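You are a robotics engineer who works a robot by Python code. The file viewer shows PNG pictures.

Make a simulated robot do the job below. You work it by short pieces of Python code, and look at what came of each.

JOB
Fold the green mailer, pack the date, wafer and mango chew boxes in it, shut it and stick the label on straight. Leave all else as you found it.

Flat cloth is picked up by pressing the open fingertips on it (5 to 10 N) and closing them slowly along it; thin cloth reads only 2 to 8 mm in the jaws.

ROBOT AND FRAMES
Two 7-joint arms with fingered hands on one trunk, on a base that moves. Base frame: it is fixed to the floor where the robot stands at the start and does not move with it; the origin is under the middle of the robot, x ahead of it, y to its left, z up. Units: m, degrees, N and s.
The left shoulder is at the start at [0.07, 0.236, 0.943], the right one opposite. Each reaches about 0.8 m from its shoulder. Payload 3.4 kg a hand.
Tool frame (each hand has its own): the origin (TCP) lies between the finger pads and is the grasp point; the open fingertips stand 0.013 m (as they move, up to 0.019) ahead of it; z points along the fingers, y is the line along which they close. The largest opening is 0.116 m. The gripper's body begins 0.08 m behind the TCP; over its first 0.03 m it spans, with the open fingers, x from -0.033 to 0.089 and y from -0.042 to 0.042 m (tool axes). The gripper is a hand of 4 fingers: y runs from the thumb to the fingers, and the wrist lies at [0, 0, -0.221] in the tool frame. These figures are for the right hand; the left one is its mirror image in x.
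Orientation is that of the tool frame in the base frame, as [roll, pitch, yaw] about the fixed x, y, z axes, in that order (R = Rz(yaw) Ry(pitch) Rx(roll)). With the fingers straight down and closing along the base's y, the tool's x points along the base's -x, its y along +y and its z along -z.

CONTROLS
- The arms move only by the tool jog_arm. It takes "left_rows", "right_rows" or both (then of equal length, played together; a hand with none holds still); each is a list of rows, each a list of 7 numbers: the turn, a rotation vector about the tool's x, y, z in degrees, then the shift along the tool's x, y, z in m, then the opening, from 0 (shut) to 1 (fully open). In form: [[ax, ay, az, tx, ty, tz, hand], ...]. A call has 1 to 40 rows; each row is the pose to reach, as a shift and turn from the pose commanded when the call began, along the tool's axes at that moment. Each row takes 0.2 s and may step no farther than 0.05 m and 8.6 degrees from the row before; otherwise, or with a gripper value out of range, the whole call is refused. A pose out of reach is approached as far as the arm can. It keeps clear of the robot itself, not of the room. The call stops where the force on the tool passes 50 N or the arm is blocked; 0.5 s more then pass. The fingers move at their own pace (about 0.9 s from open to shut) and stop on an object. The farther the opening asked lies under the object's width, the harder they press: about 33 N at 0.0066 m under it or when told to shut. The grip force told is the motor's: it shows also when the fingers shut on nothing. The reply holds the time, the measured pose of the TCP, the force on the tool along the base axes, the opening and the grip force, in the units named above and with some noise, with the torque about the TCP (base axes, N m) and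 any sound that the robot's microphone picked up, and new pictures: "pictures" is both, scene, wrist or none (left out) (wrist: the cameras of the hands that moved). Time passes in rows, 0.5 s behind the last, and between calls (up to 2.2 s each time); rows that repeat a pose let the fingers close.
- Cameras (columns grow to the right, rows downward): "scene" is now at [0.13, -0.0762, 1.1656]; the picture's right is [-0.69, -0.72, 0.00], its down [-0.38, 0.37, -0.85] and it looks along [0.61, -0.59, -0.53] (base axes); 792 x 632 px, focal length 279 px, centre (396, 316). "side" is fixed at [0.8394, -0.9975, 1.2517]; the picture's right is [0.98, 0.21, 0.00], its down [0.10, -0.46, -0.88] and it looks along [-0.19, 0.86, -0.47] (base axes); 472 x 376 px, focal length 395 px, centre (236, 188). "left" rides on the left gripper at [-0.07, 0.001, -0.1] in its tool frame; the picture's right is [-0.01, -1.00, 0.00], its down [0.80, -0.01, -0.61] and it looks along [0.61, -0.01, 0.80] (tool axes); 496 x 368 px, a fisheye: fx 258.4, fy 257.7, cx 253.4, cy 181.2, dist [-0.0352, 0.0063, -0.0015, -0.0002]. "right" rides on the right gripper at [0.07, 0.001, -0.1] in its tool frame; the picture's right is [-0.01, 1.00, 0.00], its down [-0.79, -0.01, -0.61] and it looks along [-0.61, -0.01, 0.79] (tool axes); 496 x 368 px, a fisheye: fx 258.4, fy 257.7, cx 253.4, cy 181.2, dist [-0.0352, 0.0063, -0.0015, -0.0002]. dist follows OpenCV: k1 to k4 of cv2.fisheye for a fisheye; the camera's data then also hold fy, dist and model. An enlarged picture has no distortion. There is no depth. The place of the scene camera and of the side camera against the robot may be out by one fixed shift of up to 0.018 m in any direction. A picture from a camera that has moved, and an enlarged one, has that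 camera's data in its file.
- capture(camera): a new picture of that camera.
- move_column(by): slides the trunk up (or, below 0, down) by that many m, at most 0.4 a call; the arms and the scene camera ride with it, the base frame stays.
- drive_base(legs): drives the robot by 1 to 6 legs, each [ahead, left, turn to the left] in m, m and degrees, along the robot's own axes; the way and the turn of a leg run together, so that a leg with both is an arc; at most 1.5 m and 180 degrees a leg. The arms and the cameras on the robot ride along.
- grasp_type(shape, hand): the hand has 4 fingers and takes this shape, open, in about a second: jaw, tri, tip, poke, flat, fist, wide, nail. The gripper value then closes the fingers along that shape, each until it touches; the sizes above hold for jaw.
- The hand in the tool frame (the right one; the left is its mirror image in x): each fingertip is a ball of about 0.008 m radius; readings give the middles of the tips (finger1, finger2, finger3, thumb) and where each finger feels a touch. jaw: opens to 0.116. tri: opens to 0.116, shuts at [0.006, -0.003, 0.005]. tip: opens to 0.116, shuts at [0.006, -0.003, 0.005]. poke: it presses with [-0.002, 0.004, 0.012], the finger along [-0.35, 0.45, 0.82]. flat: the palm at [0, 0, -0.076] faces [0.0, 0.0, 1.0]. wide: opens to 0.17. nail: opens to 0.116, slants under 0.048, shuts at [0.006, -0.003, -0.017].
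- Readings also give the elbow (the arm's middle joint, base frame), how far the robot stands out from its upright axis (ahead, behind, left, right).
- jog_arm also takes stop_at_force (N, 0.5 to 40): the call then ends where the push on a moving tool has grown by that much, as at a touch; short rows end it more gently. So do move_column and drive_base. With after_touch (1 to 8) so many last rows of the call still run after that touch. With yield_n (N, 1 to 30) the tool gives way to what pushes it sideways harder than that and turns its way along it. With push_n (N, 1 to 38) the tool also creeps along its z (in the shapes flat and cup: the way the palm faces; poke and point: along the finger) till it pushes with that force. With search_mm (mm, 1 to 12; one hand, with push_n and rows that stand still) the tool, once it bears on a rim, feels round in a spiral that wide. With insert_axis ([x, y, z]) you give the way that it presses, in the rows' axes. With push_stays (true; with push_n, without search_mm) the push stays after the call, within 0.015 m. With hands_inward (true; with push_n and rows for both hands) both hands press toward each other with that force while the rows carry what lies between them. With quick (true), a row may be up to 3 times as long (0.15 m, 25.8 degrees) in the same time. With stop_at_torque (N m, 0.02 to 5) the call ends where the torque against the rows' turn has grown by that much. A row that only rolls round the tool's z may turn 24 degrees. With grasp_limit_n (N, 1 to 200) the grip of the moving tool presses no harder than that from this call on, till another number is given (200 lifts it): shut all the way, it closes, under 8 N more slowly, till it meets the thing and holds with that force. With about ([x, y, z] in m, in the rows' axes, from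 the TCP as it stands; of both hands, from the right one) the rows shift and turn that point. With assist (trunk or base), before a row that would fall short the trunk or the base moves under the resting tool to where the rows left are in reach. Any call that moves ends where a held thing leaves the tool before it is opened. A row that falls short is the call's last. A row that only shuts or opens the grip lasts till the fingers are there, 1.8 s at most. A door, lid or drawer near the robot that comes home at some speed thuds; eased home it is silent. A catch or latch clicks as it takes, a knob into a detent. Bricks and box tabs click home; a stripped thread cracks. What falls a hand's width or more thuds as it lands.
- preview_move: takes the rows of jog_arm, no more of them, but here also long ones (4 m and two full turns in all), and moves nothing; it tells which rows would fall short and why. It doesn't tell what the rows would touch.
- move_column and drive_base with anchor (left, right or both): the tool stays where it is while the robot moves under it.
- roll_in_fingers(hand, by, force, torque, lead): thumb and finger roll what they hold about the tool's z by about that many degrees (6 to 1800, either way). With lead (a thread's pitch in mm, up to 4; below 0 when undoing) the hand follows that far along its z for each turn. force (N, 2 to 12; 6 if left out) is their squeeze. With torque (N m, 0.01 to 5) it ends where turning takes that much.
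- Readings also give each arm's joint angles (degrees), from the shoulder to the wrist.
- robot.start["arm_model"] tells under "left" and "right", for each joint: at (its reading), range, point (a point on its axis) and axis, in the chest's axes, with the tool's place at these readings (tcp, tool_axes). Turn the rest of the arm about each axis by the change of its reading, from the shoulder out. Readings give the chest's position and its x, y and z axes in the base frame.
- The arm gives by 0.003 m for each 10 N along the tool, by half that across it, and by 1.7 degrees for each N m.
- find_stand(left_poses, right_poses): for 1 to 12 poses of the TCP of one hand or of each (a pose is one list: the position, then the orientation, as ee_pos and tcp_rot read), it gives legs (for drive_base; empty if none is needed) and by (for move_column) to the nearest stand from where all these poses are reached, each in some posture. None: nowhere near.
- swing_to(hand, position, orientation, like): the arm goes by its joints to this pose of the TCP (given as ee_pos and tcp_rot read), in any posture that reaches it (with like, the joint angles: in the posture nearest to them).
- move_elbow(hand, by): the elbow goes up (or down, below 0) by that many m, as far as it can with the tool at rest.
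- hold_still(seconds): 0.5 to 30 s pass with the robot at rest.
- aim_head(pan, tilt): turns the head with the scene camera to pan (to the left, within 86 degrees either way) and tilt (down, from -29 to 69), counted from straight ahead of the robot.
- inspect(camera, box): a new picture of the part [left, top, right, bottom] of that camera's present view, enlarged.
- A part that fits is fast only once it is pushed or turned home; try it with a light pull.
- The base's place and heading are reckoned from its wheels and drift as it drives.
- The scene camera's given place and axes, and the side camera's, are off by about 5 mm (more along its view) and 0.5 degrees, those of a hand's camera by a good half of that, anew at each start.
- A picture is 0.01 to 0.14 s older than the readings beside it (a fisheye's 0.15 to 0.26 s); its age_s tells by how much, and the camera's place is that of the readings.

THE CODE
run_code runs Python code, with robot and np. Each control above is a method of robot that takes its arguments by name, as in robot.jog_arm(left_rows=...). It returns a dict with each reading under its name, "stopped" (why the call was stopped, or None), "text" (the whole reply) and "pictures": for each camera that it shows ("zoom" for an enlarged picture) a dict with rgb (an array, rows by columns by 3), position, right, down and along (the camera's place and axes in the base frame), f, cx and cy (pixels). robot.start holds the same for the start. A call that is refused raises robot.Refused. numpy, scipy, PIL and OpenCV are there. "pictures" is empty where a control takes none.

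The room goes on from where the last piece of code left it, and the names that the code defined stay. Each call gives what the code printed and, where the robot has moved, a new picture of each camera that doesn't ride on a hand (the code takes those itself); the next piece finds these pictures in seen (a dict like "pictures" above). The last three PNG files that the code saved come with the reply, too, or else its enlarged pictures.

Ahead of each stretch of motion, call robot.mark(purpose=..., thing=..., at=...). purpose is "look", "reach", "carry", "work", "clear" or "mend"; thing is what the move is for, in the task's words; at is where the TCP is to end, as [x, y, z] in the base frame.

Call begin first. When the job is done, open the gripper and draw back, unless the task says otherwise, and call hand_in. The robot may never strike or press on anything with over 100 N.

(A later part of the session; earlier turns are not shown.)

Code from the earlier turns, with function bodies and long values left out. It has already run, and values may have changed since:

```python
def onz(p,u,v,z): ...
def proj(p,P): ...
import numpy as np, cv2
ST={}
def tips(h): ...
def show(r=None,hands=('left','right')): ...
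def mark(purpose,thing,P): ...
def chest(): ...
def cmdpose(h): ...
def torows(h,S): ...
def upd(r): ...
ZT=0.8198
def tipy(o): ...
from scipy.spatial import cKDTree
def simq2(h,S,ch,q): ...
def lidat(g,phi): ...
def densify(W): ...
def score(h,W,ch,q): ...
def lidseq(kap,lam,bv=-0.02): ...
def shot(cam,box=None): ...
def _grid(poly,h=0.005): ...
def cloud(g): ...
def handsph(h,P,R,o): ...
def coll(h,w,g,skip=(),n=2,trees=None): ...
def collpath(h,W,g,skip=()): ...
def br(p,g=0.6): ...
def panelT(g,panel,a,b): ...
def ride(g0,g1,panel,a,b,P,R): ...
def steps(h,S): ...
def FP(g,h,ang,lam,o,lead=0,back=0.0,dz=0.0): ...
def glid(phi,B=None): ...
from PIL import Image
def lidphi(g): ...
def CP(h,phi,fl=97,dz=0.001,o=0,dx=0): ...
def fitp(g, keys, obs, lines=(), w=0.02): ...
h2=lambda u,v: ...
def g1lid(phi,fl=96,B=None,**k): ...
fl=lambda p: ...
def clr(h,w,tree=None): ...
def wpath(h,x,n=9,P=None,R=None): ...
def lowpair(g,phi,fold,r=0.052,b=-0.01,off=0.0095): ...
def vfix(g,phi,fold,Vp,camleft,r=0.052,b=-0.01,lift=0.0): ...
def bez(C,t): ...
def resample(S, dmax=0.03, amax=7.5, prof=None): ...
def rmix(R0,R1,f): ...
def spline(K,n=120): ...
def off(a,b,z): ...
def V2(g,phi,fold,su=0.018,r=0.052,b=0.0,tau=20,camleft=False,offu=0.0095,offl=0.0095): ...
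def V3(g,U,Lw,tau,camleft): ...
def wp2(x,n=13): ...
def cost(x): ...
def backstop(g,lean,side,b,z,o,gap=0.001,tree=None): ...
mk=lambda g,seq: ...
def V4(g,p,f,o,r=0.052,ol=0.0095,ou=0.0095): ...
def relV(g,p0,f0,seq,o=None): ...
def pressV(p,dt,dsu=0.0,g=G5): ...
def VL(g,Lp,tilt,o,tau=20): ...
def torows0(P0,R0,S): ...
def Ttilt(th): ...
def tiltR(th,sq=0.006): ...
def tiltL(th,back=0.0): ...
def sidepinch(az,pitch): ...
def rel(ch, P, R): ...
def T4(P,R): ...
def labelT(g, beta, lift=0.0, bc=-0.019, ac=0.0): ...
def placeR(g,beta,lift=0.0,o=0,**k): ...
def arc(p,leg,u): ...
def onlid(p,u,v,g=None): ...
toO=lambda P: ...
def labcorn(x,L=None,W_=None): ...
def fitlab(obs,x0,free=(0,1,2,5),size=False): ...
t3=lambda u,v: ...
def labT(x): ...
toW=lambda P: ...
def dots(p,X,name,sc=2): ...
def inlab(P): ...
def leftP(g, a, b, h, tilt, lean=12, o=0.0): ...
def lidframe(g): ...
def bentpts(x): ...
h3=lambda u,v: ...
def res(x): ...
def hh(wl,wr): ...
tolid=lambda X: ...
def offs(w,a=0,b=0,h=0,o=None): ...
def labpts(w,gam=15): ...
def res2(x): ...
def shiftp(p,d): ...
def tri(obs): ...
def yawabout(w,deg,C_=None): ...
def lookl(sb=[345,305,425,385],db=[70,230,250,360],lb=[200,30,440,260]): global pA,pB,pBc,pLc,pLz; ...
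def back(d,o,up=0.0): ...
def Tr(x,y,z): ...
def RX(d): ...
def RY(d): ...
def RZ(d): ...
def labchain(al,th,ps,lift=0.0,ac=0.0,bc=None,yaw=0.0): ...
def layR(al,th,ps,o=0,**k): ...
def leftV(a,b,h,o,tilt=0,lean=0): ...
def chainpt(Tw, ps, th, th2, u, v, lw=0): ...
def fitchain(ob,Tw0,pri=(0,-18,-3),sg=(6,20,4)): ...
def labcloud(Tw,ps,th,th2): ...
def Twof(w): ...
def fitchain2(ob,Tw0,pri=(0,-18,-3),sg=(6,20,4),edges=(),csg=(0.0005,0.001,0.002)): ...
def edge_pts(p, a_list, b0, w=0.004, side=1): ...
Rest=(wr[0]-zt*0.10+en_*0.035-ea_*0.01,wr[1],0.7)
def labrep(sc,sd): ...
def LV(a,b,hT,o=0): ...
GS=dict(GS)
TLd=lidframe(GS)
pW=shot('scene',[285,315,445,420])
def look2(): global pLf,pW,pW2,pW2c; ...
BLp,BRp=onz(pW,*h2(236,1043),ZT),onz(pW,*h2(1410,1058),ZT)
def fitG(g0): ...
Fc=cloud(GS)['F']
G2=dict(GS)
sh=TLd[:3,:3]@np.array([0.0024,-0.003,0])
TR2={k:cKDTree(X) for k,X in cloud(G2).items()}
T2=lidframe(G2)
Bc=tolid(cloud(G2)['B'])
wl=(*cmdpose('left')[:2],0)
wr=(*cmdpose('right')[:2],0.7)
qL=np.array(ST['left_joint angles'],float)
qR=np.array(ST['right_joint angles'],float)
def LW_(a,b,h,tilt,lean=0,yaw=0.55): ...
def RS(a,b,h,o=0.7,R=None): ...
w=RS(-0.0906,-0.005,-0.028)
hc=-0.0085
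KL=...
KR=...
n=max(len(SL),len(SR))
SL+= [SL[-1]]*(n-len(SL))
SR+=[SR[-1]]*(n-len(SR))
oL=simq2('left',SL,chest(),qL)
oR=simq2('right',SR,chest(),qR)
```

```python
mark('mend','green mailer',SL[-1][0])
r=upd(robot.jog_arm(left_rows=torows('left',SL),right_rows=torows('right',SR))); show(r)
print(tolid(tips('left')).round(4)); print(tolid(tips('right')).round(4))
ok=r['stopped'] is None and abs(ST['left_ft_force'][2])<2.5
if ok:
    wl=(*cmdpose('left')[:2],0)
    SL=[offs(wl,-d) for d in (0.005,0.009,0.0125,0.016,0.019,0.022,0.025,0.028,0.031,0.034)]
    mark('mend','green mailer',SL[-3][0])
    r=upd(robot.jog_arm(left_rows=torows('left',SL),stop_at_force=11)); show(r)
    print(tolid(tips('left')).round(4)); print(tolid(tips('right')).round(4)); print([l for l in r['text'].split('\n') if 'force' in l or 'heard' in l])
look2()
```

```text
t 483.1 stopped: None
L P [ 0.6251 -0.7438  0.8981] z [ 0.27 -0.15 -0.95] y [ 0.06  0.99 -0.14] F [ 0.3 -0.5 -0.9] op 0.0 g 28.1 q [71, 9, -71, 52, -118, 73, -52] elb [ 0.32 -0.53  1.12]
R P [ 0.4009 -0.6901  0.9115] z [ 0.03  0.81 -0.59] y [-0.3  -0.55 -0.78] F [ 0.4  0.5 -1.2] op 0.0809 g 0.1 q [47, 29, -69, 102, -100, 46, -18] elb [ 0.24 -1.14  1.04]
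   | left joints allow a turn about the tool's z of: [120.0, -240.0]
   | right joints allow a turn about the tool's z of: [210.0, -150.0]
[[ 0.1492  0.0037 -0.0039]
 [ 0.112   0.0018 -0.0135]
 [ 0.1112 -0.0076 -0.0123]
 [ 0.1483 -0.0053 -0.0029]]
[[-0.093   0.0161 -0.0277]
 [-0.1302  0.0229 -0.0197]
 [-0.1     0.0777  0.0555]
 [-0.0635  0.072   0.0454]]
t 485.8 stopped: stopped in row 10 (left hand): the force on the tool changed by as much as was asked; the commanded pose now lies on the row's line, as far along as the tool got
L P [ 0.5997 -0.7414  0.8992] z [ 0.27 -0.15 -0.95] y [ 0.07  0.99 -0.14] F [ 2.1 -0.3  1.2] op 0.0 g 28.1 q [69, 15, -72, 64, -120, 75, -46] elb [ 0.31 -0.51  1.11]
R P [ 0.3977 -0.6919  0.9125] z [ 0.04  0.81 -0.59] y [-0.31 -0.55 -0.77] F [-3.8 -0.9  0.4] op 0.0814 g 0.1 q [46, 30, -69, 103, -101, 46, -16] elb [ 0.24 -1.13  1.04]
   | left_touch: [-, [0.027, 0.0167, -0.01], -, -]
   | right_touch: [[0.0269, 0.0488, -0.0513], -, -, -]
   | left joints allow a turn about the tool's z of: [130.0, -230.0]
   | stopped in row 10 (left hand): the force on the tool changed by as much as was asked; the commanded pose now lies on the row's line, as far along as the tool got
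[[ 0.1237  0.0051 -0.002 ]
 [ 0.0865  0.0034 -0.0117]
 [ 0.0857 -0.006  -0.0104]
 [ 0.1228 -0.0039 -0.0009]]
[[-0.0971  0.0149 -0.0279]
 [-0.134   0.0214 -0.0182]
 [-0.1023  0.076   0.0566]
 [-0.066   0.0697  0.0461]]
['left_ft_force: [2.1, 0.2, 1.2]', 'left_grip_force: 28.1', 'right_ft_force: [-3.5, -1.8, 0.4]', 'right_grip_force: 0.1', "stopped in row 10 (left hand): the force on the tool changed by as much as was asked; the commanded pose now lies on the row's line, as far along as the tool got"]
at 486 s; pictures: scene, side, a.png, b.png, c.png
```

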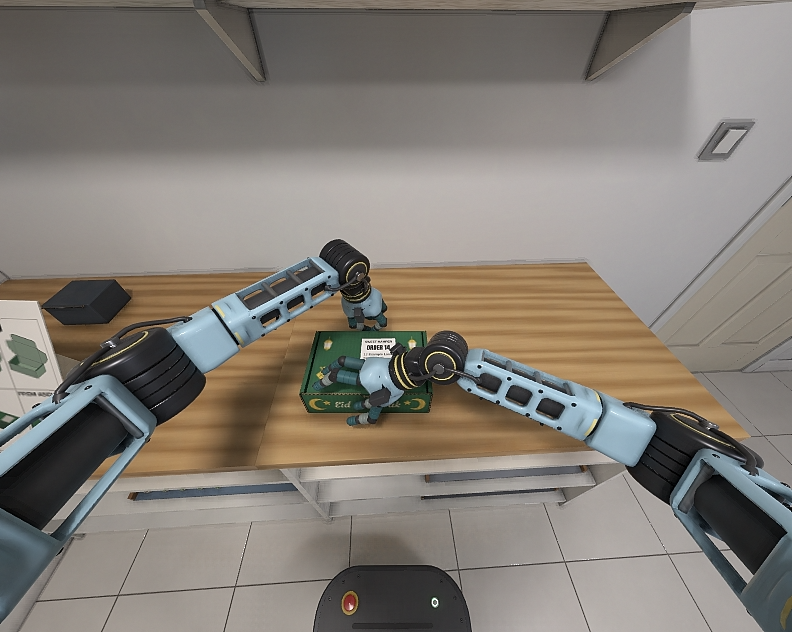

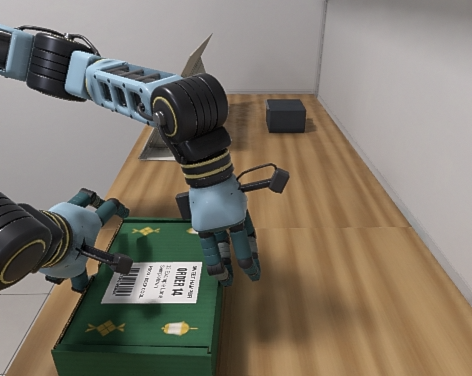

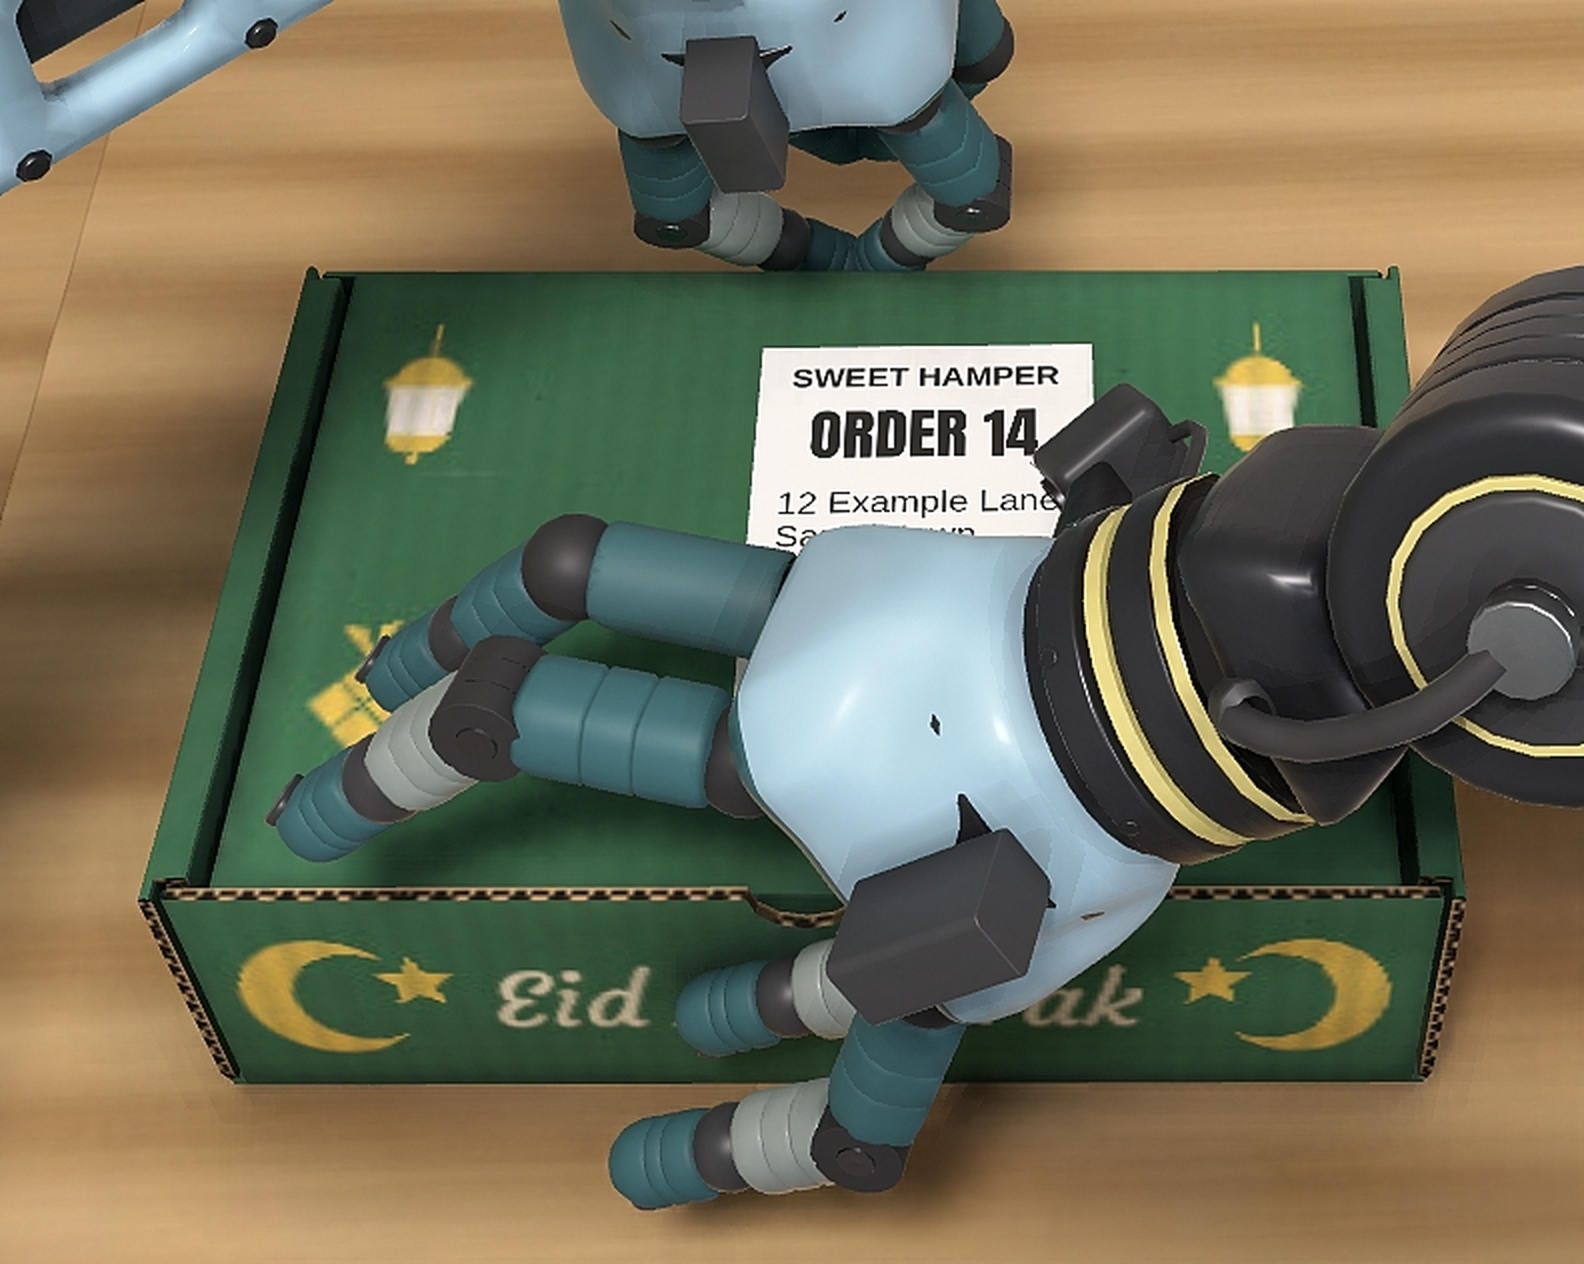

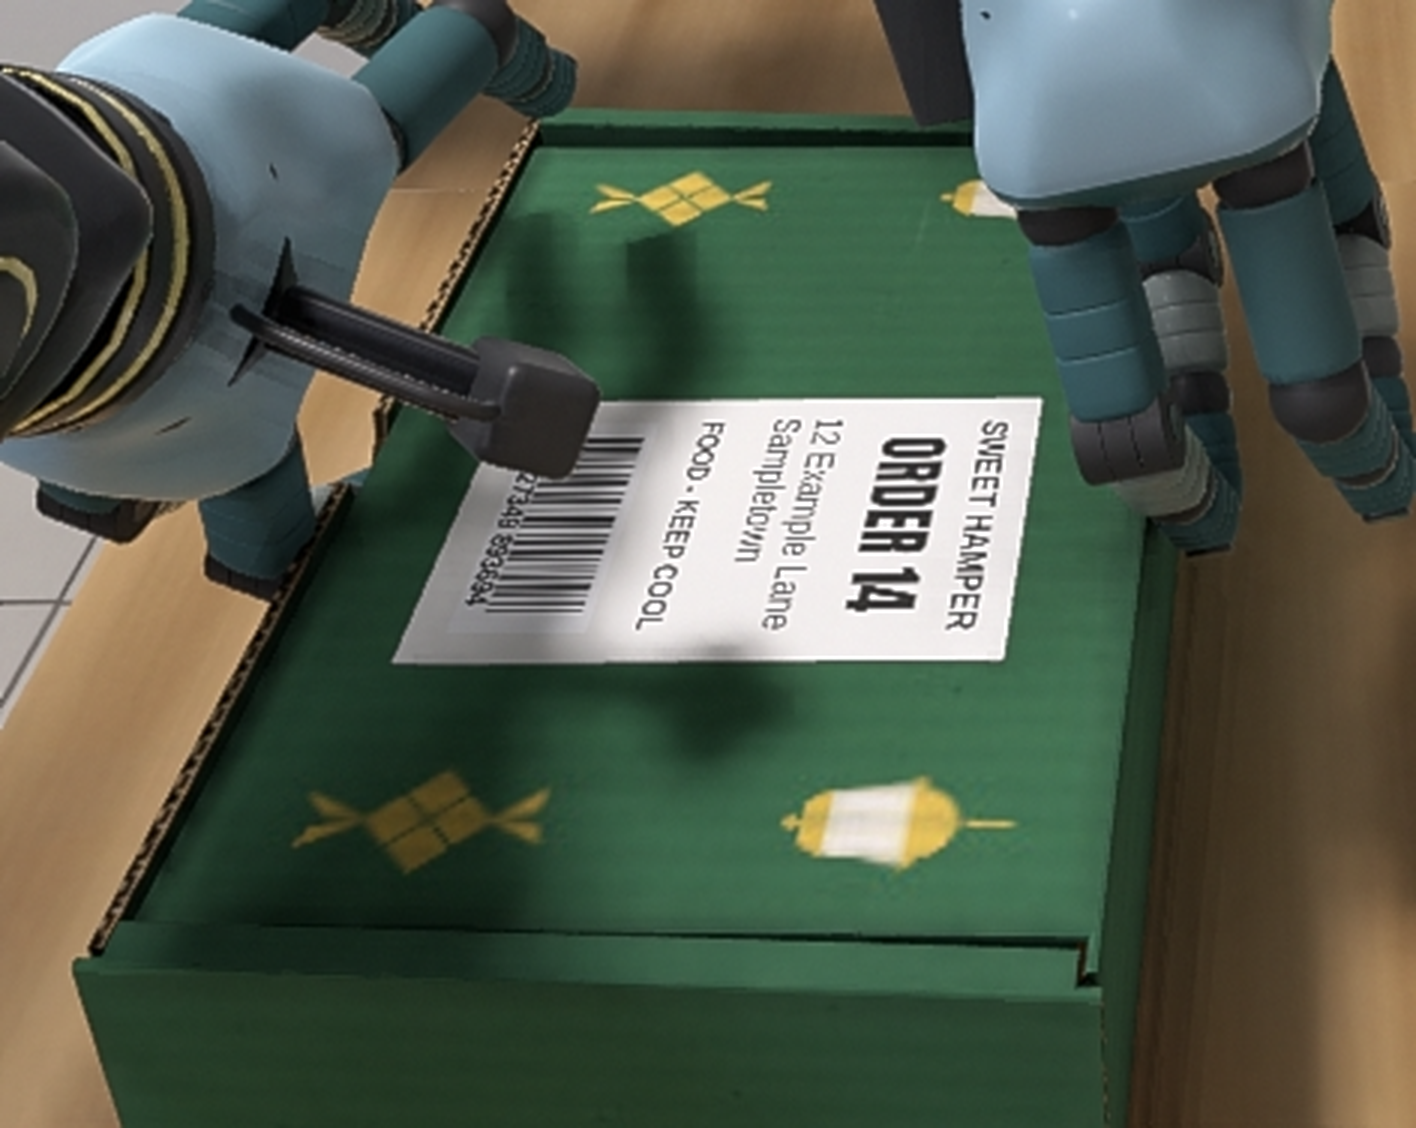

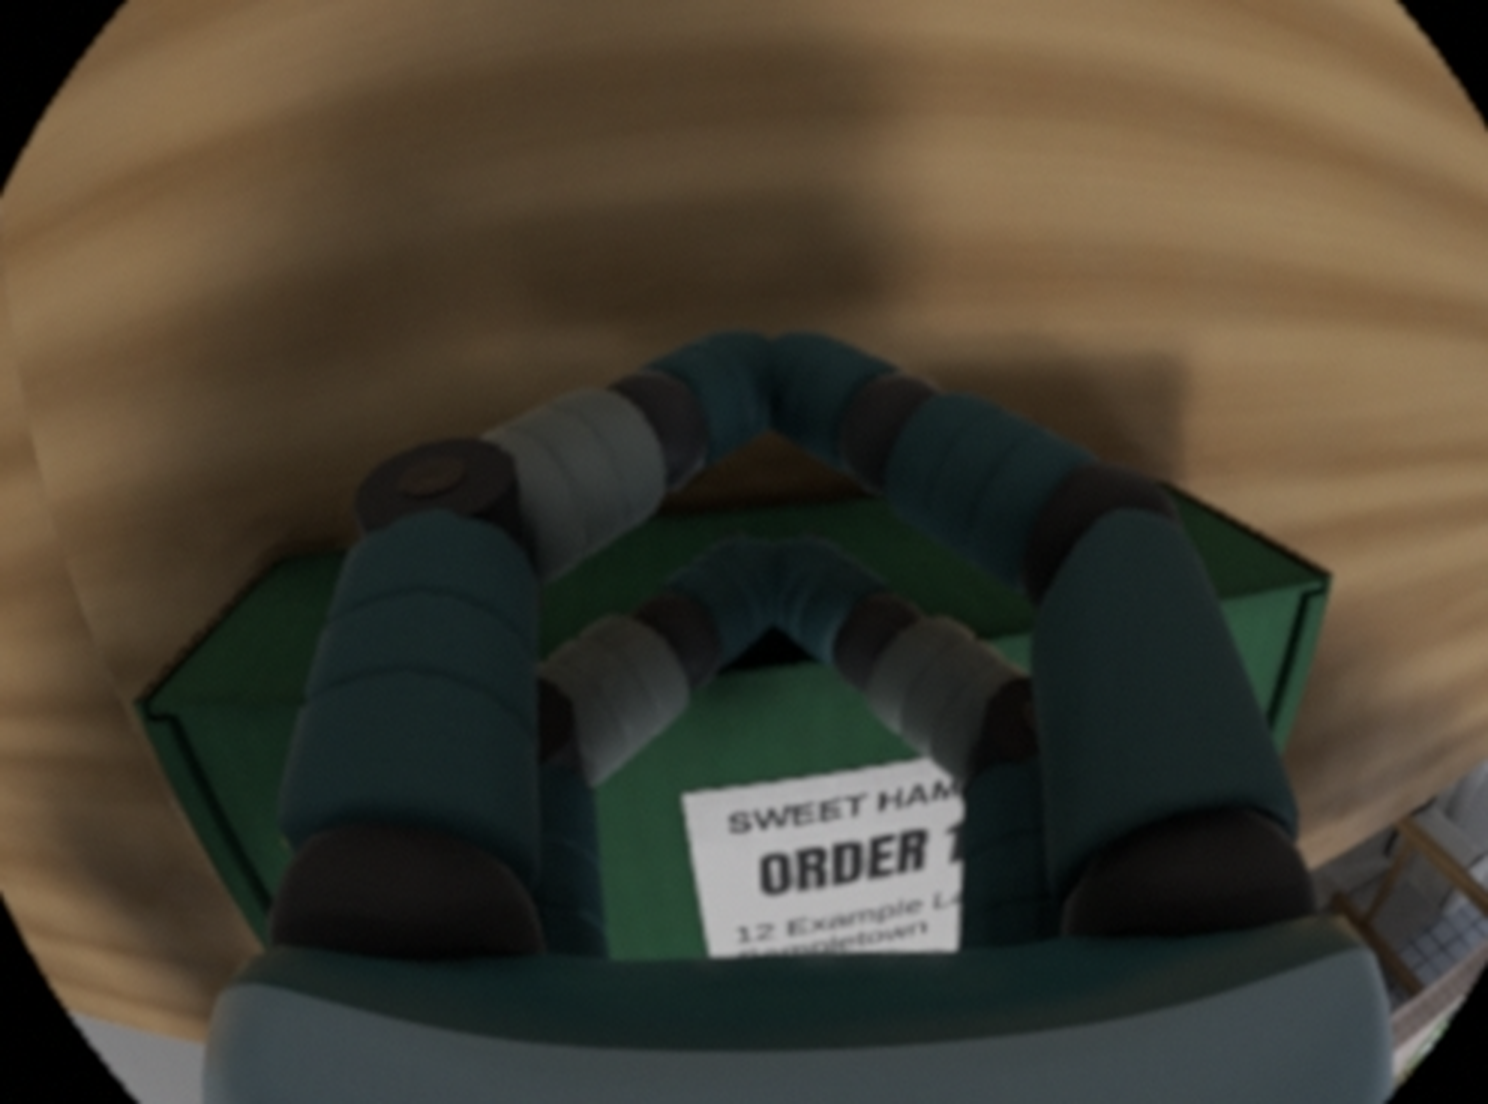

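```python
G3=dict(GS); sh=TLd[:3,:3]@np.array([-0.0032,-0.003,0]); G3['x']+=sh[0]; G3['y']+=sh[1]; G3['yaw']+=1.4; G3['F']=90
TR3={k:cKDTree(X) for k,X in cloud(G3).items()}
wl=(*cmdpose('left')[:2],0); wr=(*cmdpose('right')[:2],0.7)
EndL=LW_(0.035,0.10,0.15,22,-8); EndL=(EndL[0],EndL[1],0.8)
KL=[offs(wl,0.012,0,0.002),offs(wl,0.016,0.003,0.028,0.1),offs(wl,0.002,0.025,0.080,0.4),EndL]
EndR=(Rest[0]+np.array([-0.02,-0.03,0.025]),wr[1],0.8)
KR=[offs(wr,-0.012,0,0.001),offs(wr,-0.024,-0.025,0.022),offs(wr,-0.026,-0.10,0.080,0.75),EndR]
SL=[offs(wl,0.006),KL[0]]+resample(spline(KL),0.03,7,prof=lambda t:0.018 if t<0.2 else 0.034)
SR=[offs(wr,-0.006),KR[0]]+resample(spline(KR),0.03,7,prof=lambda t:0.02 if t<0.2 else 0.042)
n=max(len(SL),len(SR)); SL+= [SL[-1]]*(n-len(SL)); SR+=[SR[-1]]*(n-len(SR))
oL=simq2('left',SL,chest(),np.array(ST['left_joint angles'],float)); oR=simq2('right',SR,chest(),np.array(ST['right_joint angles'],float))
good=True
for i,(a,b,x,y) in enumerate(zip(SL,SR,oL,oR)):
    cl,cr,h_=coll('left',a,G3,trees=TR3,n=1),coll('right',b,G3,trees=TR3,n=1),hh(a,b); print(cl,cr,h_,round(x[1],4),round(y[1],4))
    if h_[0]<0.03 or x[1]>0.002 or y[1]>0.002 or (i>0 and min(cl[0][0],cr[0][0])<0.005): good=False
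print(oL[-1][0].round(0),oR[-1][0].round(0),good)
if good:
    mark('clear','green mailer',SL[-1][0])
    r=upd(robot.jog_arm(left_rows=torows('left',SL),right_rows=torows('right',SR))); show(r); print([l for l in r['text'].split('\n') if 'heard' in l])
    look2()
```

```text
[(0.002, 'B', 'link')] [(0.005, 'F', 'prox')] (0.071, 'block', 'cam') 0.0 0.0
[(0.008, 'B', 'link')] [(0.011, 'F', 'prox')] (0.079, 'block', 'cam') 0.0 0.0
[(0.016, 'B', 'tip')] [(0.019, 'F', 'knuckle')] (0.097, 'block', 'cam') 0.0 0.0
[(0.027, 'B', 'tip')] [(0.026, 'F', 'link')] (0.11, 'block', 'knuckle') 0.0 0.0
[(0.045, 'B', 'tip')] [(0.033, 'F', 'tip')] (0.118, 'block', 'knuckle') 0.0 0.0
[(0.064, 'B', 'tip')] [(0.045, 'F', 'tip')] (0.124, 'block', 'tip') 0.0 0.0
[(0.081, 'lid', 'tip')] [(0.06, 'F', 'tip')] (0.132, 'knuckle', 'tip') 0.0 0.0
[(0.095, 'iL', 'tip')] [(0.073, 'oR', 'tip')] (0.139, 'knuckle', 'tip') 0.0 0.0
[(0.106, 'oL', 'tip')] [(0.094, 'oR', 'tip')] (0.164, 'knuckle', 'tip') 0.0 0.0
[(0.119, 'oL', 'tip')] [(0.122, 'oR', 'tip')] (0.194, 'tip', 'tip') 0.0 0.0
[ 71.  42. -54.  91. -95.  91. -49.] [ 46.  72. -44. 123. -60.  61. -34.] True
t 488.4 stopped: None
L P [ 0.5269 -0.6378  1.0525] z [ 0.15 -0.38 -0.91] y [ 0.09  0.93 -0.37] F [-0.2 -0.3  1.2] op 0.0933 g 0.1 q [71, 43, -54, 92, -94, 90, -49] elb [ 0.26 -0.38  1.15]
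R P [ 0.3786 -0.9047  1.0609] z [ 0.04  0.81 -0.59] y [-0.31 -0.55 -0.78] F [-0.2 -0.3  0. ] op 0.094 g 0.0 q [46, 72, -44, 123, -60, 61, -34] elb [ 0.13 -1.27  1.14]
   | left joints allow a turn about the tool's z of: [120.0, -220.0]
   | right joints allow a turn about the tool's z of: [210.0, -140.0]
[]
at 488 s; pictures: scene, side, a.png, b.png, c.png
```

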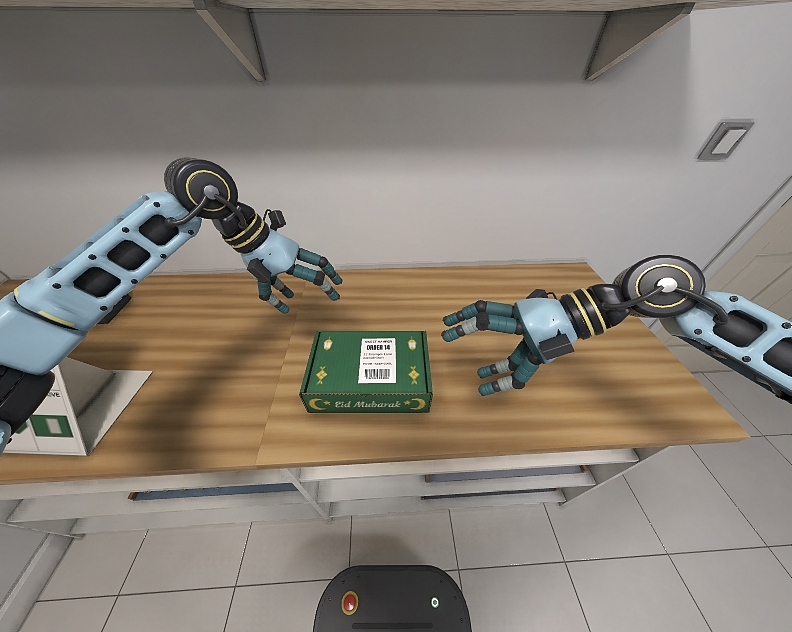

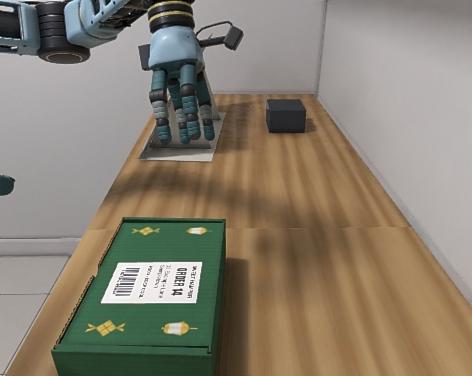

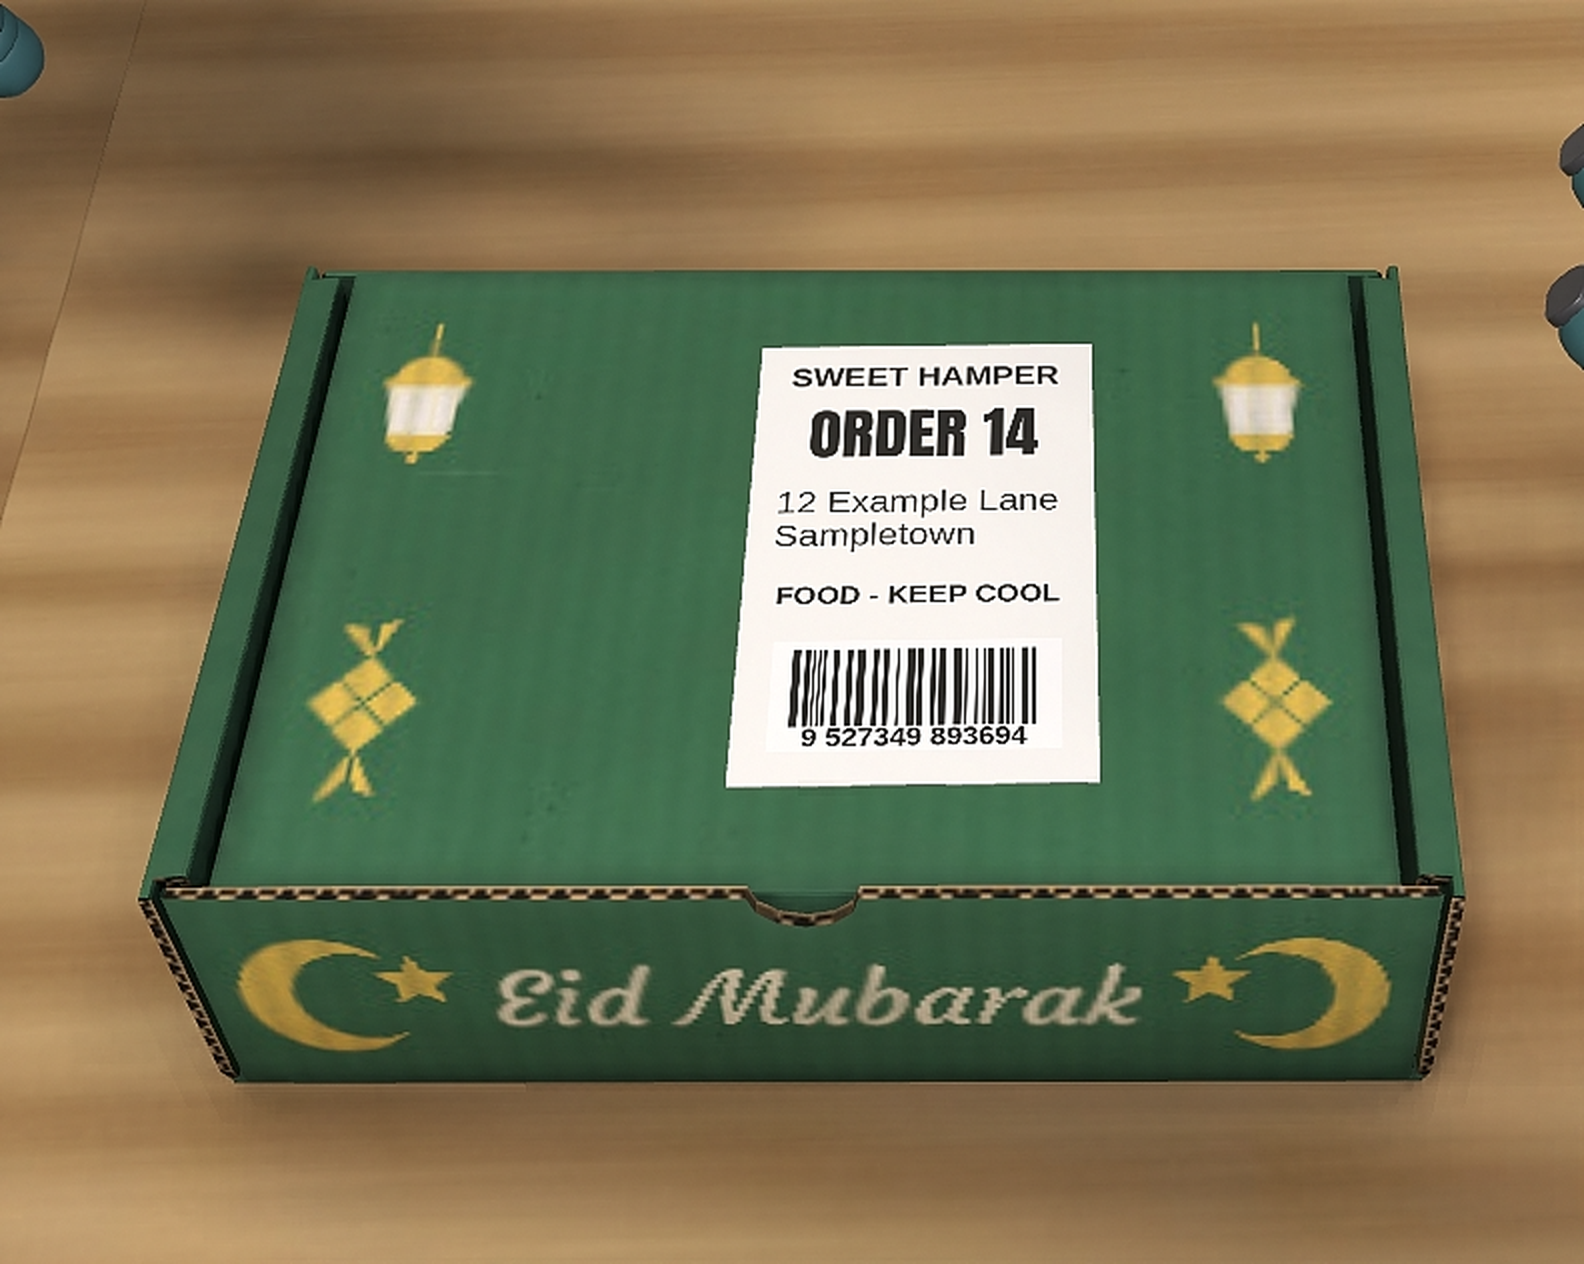

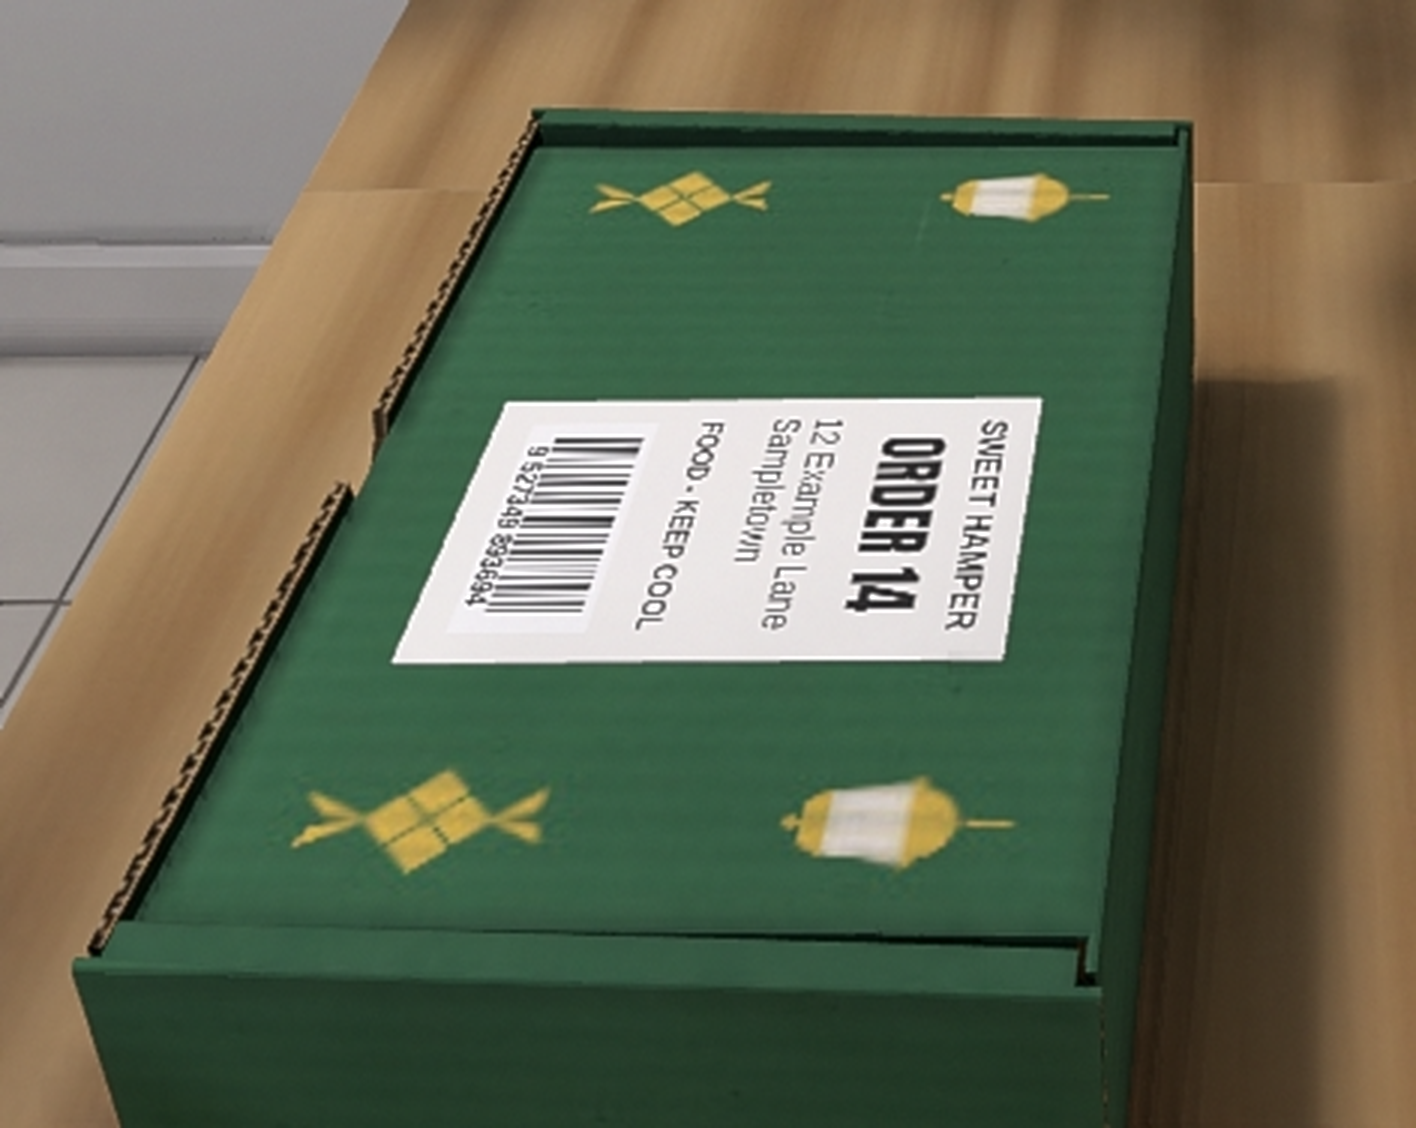

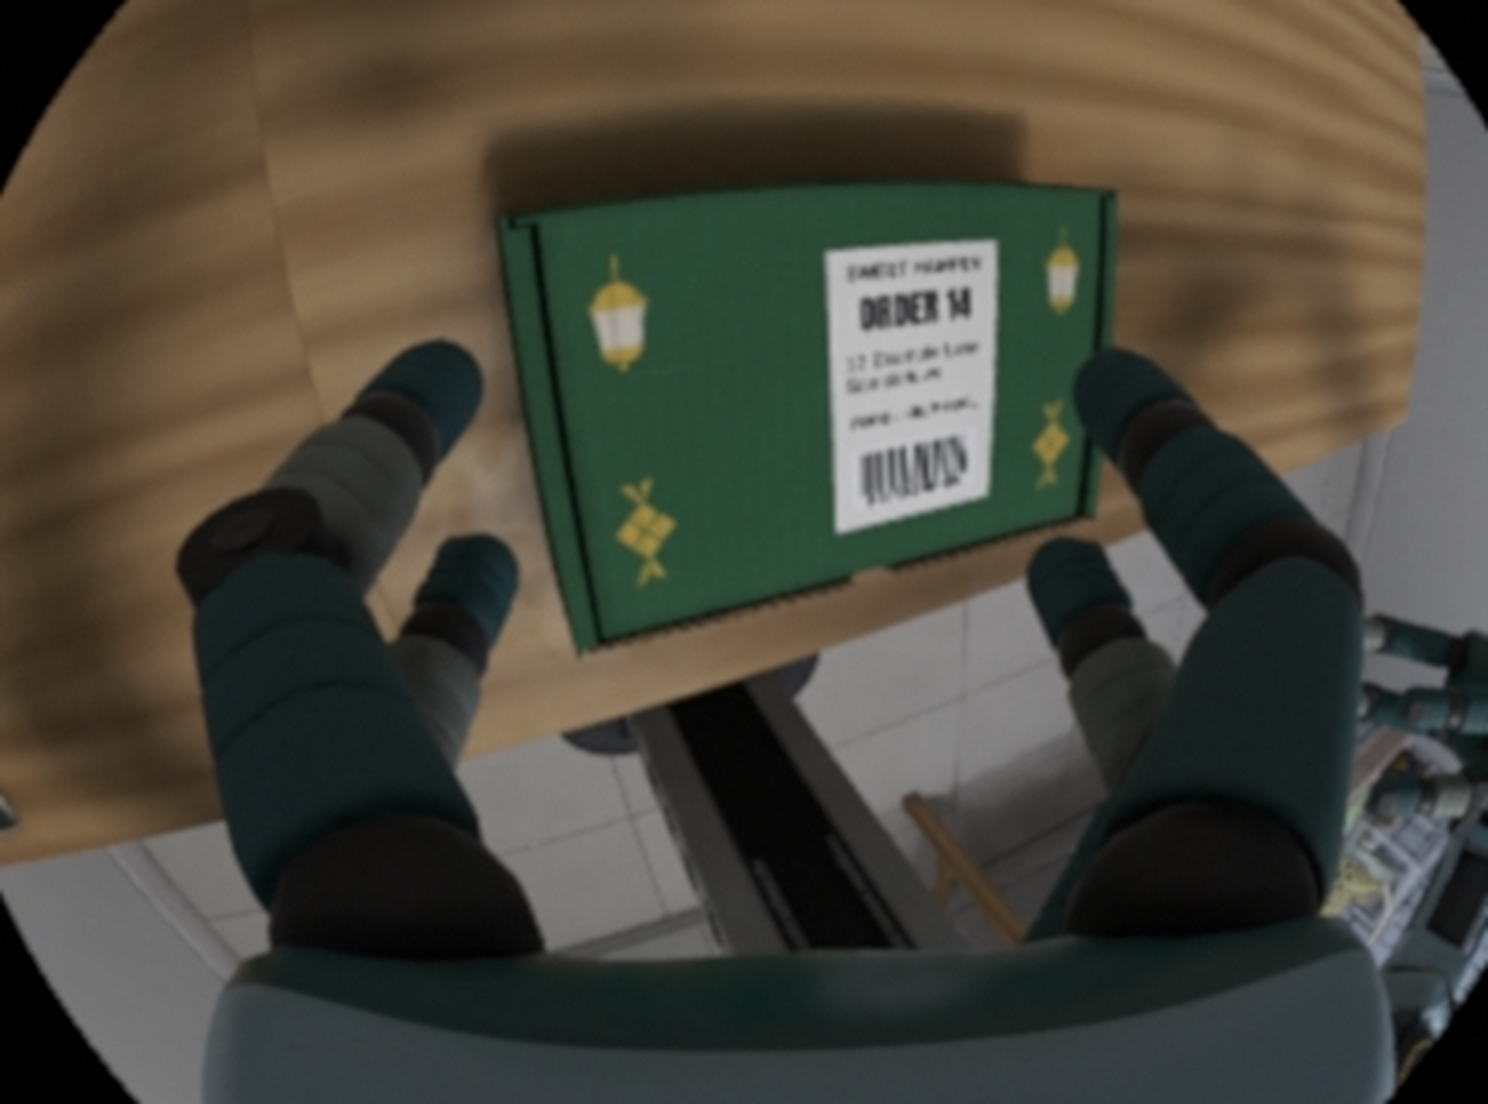

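```python
q=lambda uv:onlid(pW,*h2(*uv))[1]
kl,kr=q((362,702)),q((1277,702)); bl,br=q((330,270)),q((1370,271))
FL_,FR_,TR_,TL_=q((726,788)),q((1100,783)),q((1092,343)),q((763,348))
ang_=lambda d:np.degrees(np.arctan2(-d[0],d[1]))
lid_ang=(ang_(kl-kr)+ang_(bl-br))/2
angs=[ang_(FL_-FR_),ang_(TL_-TR_),np.degrees(np.arctan2(*(TL_-FL_)[::-1])),np.degrees(np.arctan2(*(TR_-FR_)[::-1]))]
print('label vs lid',np.round(np.array(angs)-lid_ang,2),'size',np.linalg.norm(FL_-FR_).round(4),np.linalg.norm(TL_-FL_).round(4))
for nm,a,b in (('FL',(726,788),(506,402)),('FR',(1100,783),(392,662)),('TR',(1092,343),(1003,660)),('TL',(763,348),(1042,398)),('ketR',(1277,702),(427,821)),('ketL',(362,702),(687,197))): print(nm,tri([(pW,h2(*a)),(pW2c,h3(*b))]))
st=robot.start['pictures'] if 'pictures' in robot.start else robot.start
s0=st['side']['rgb']; s1=shot('side')['rgb']
Image.fromarray(np.hstack([s0,s1])).resize((472*4,376*2),Image.LANCZOS).save('a.png')
pZ=shot('side',[120,20,340,180]); Image.fromarray(pZ['rgb']).resize((472*2,376*2),Image.LANCZOS).save('b.png')
```

```text
label vs lid [0.85 1.17 0.83 0.75] size 0.0765 0.1147
FL (array([-0.0628,  0.0134,  0.0012]), [0.0001, 0.0001])
FR (array([-0.0594, -0.0628,  0.0004]), [0.0002, 0.0002])
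TR (array([ 0.0562, -0.0584,  0.    ]), [0.0004, 0.0004])
TL (array([0.0526, 0.0181, 0.0005]), [0.0005, 0.0005])
ketR (array([-0.0391, -0.0997, -0.0004]), [0.0, 0.0])
ketL (array([-0.0443,  0.0917,  0.0012]), [0.0003, 0.0003])
at 488 s; pictures: a.png, b.png
```

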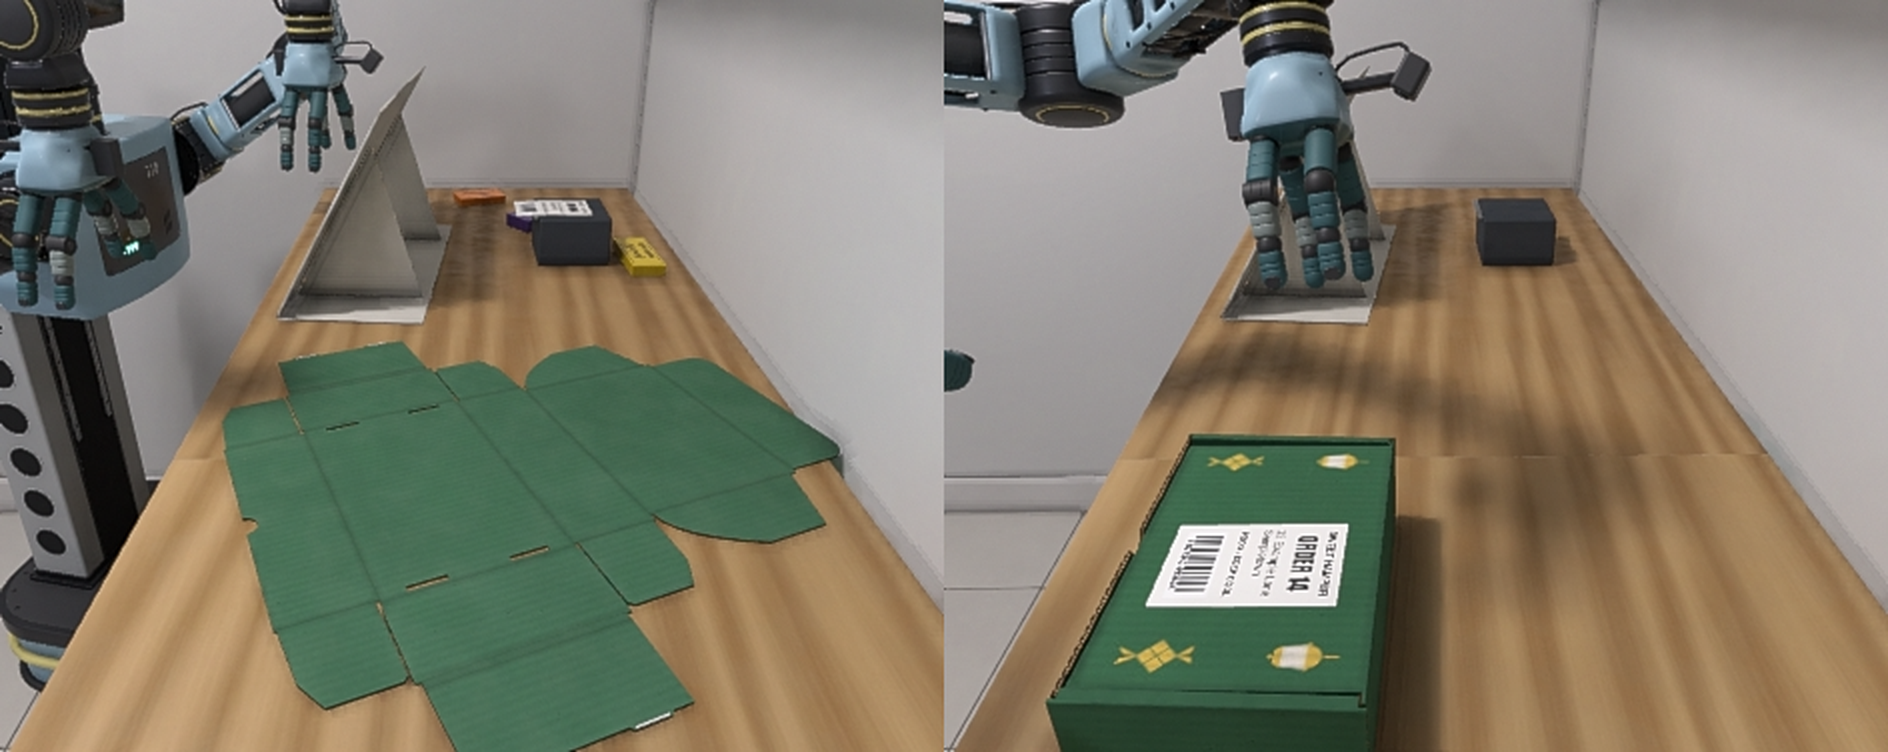

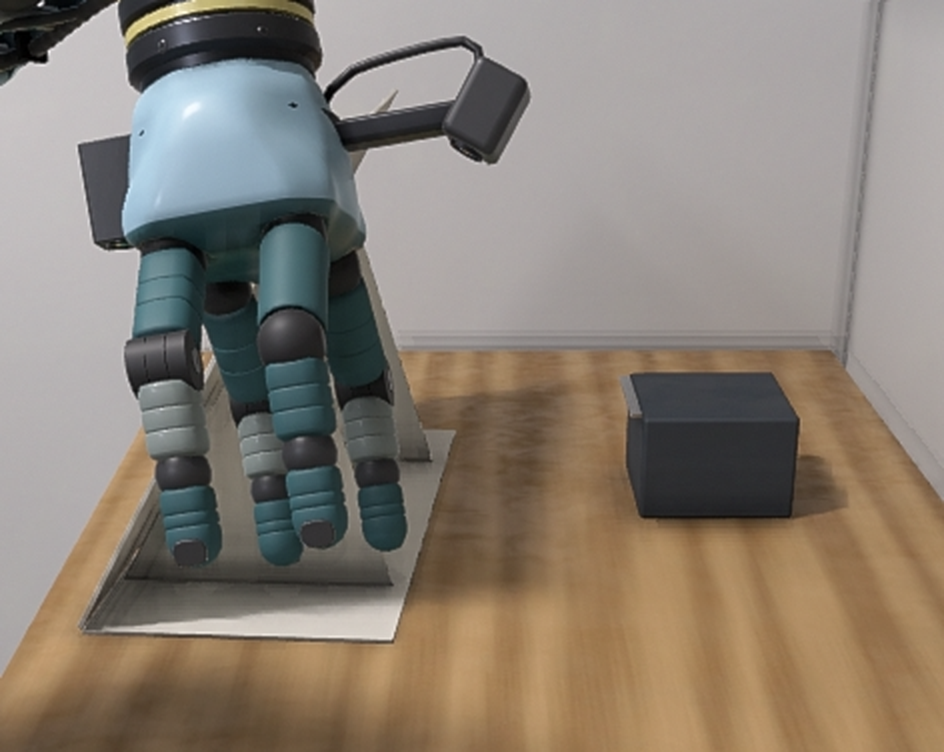

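Request:
hand_in()

```text
Handed in.
```

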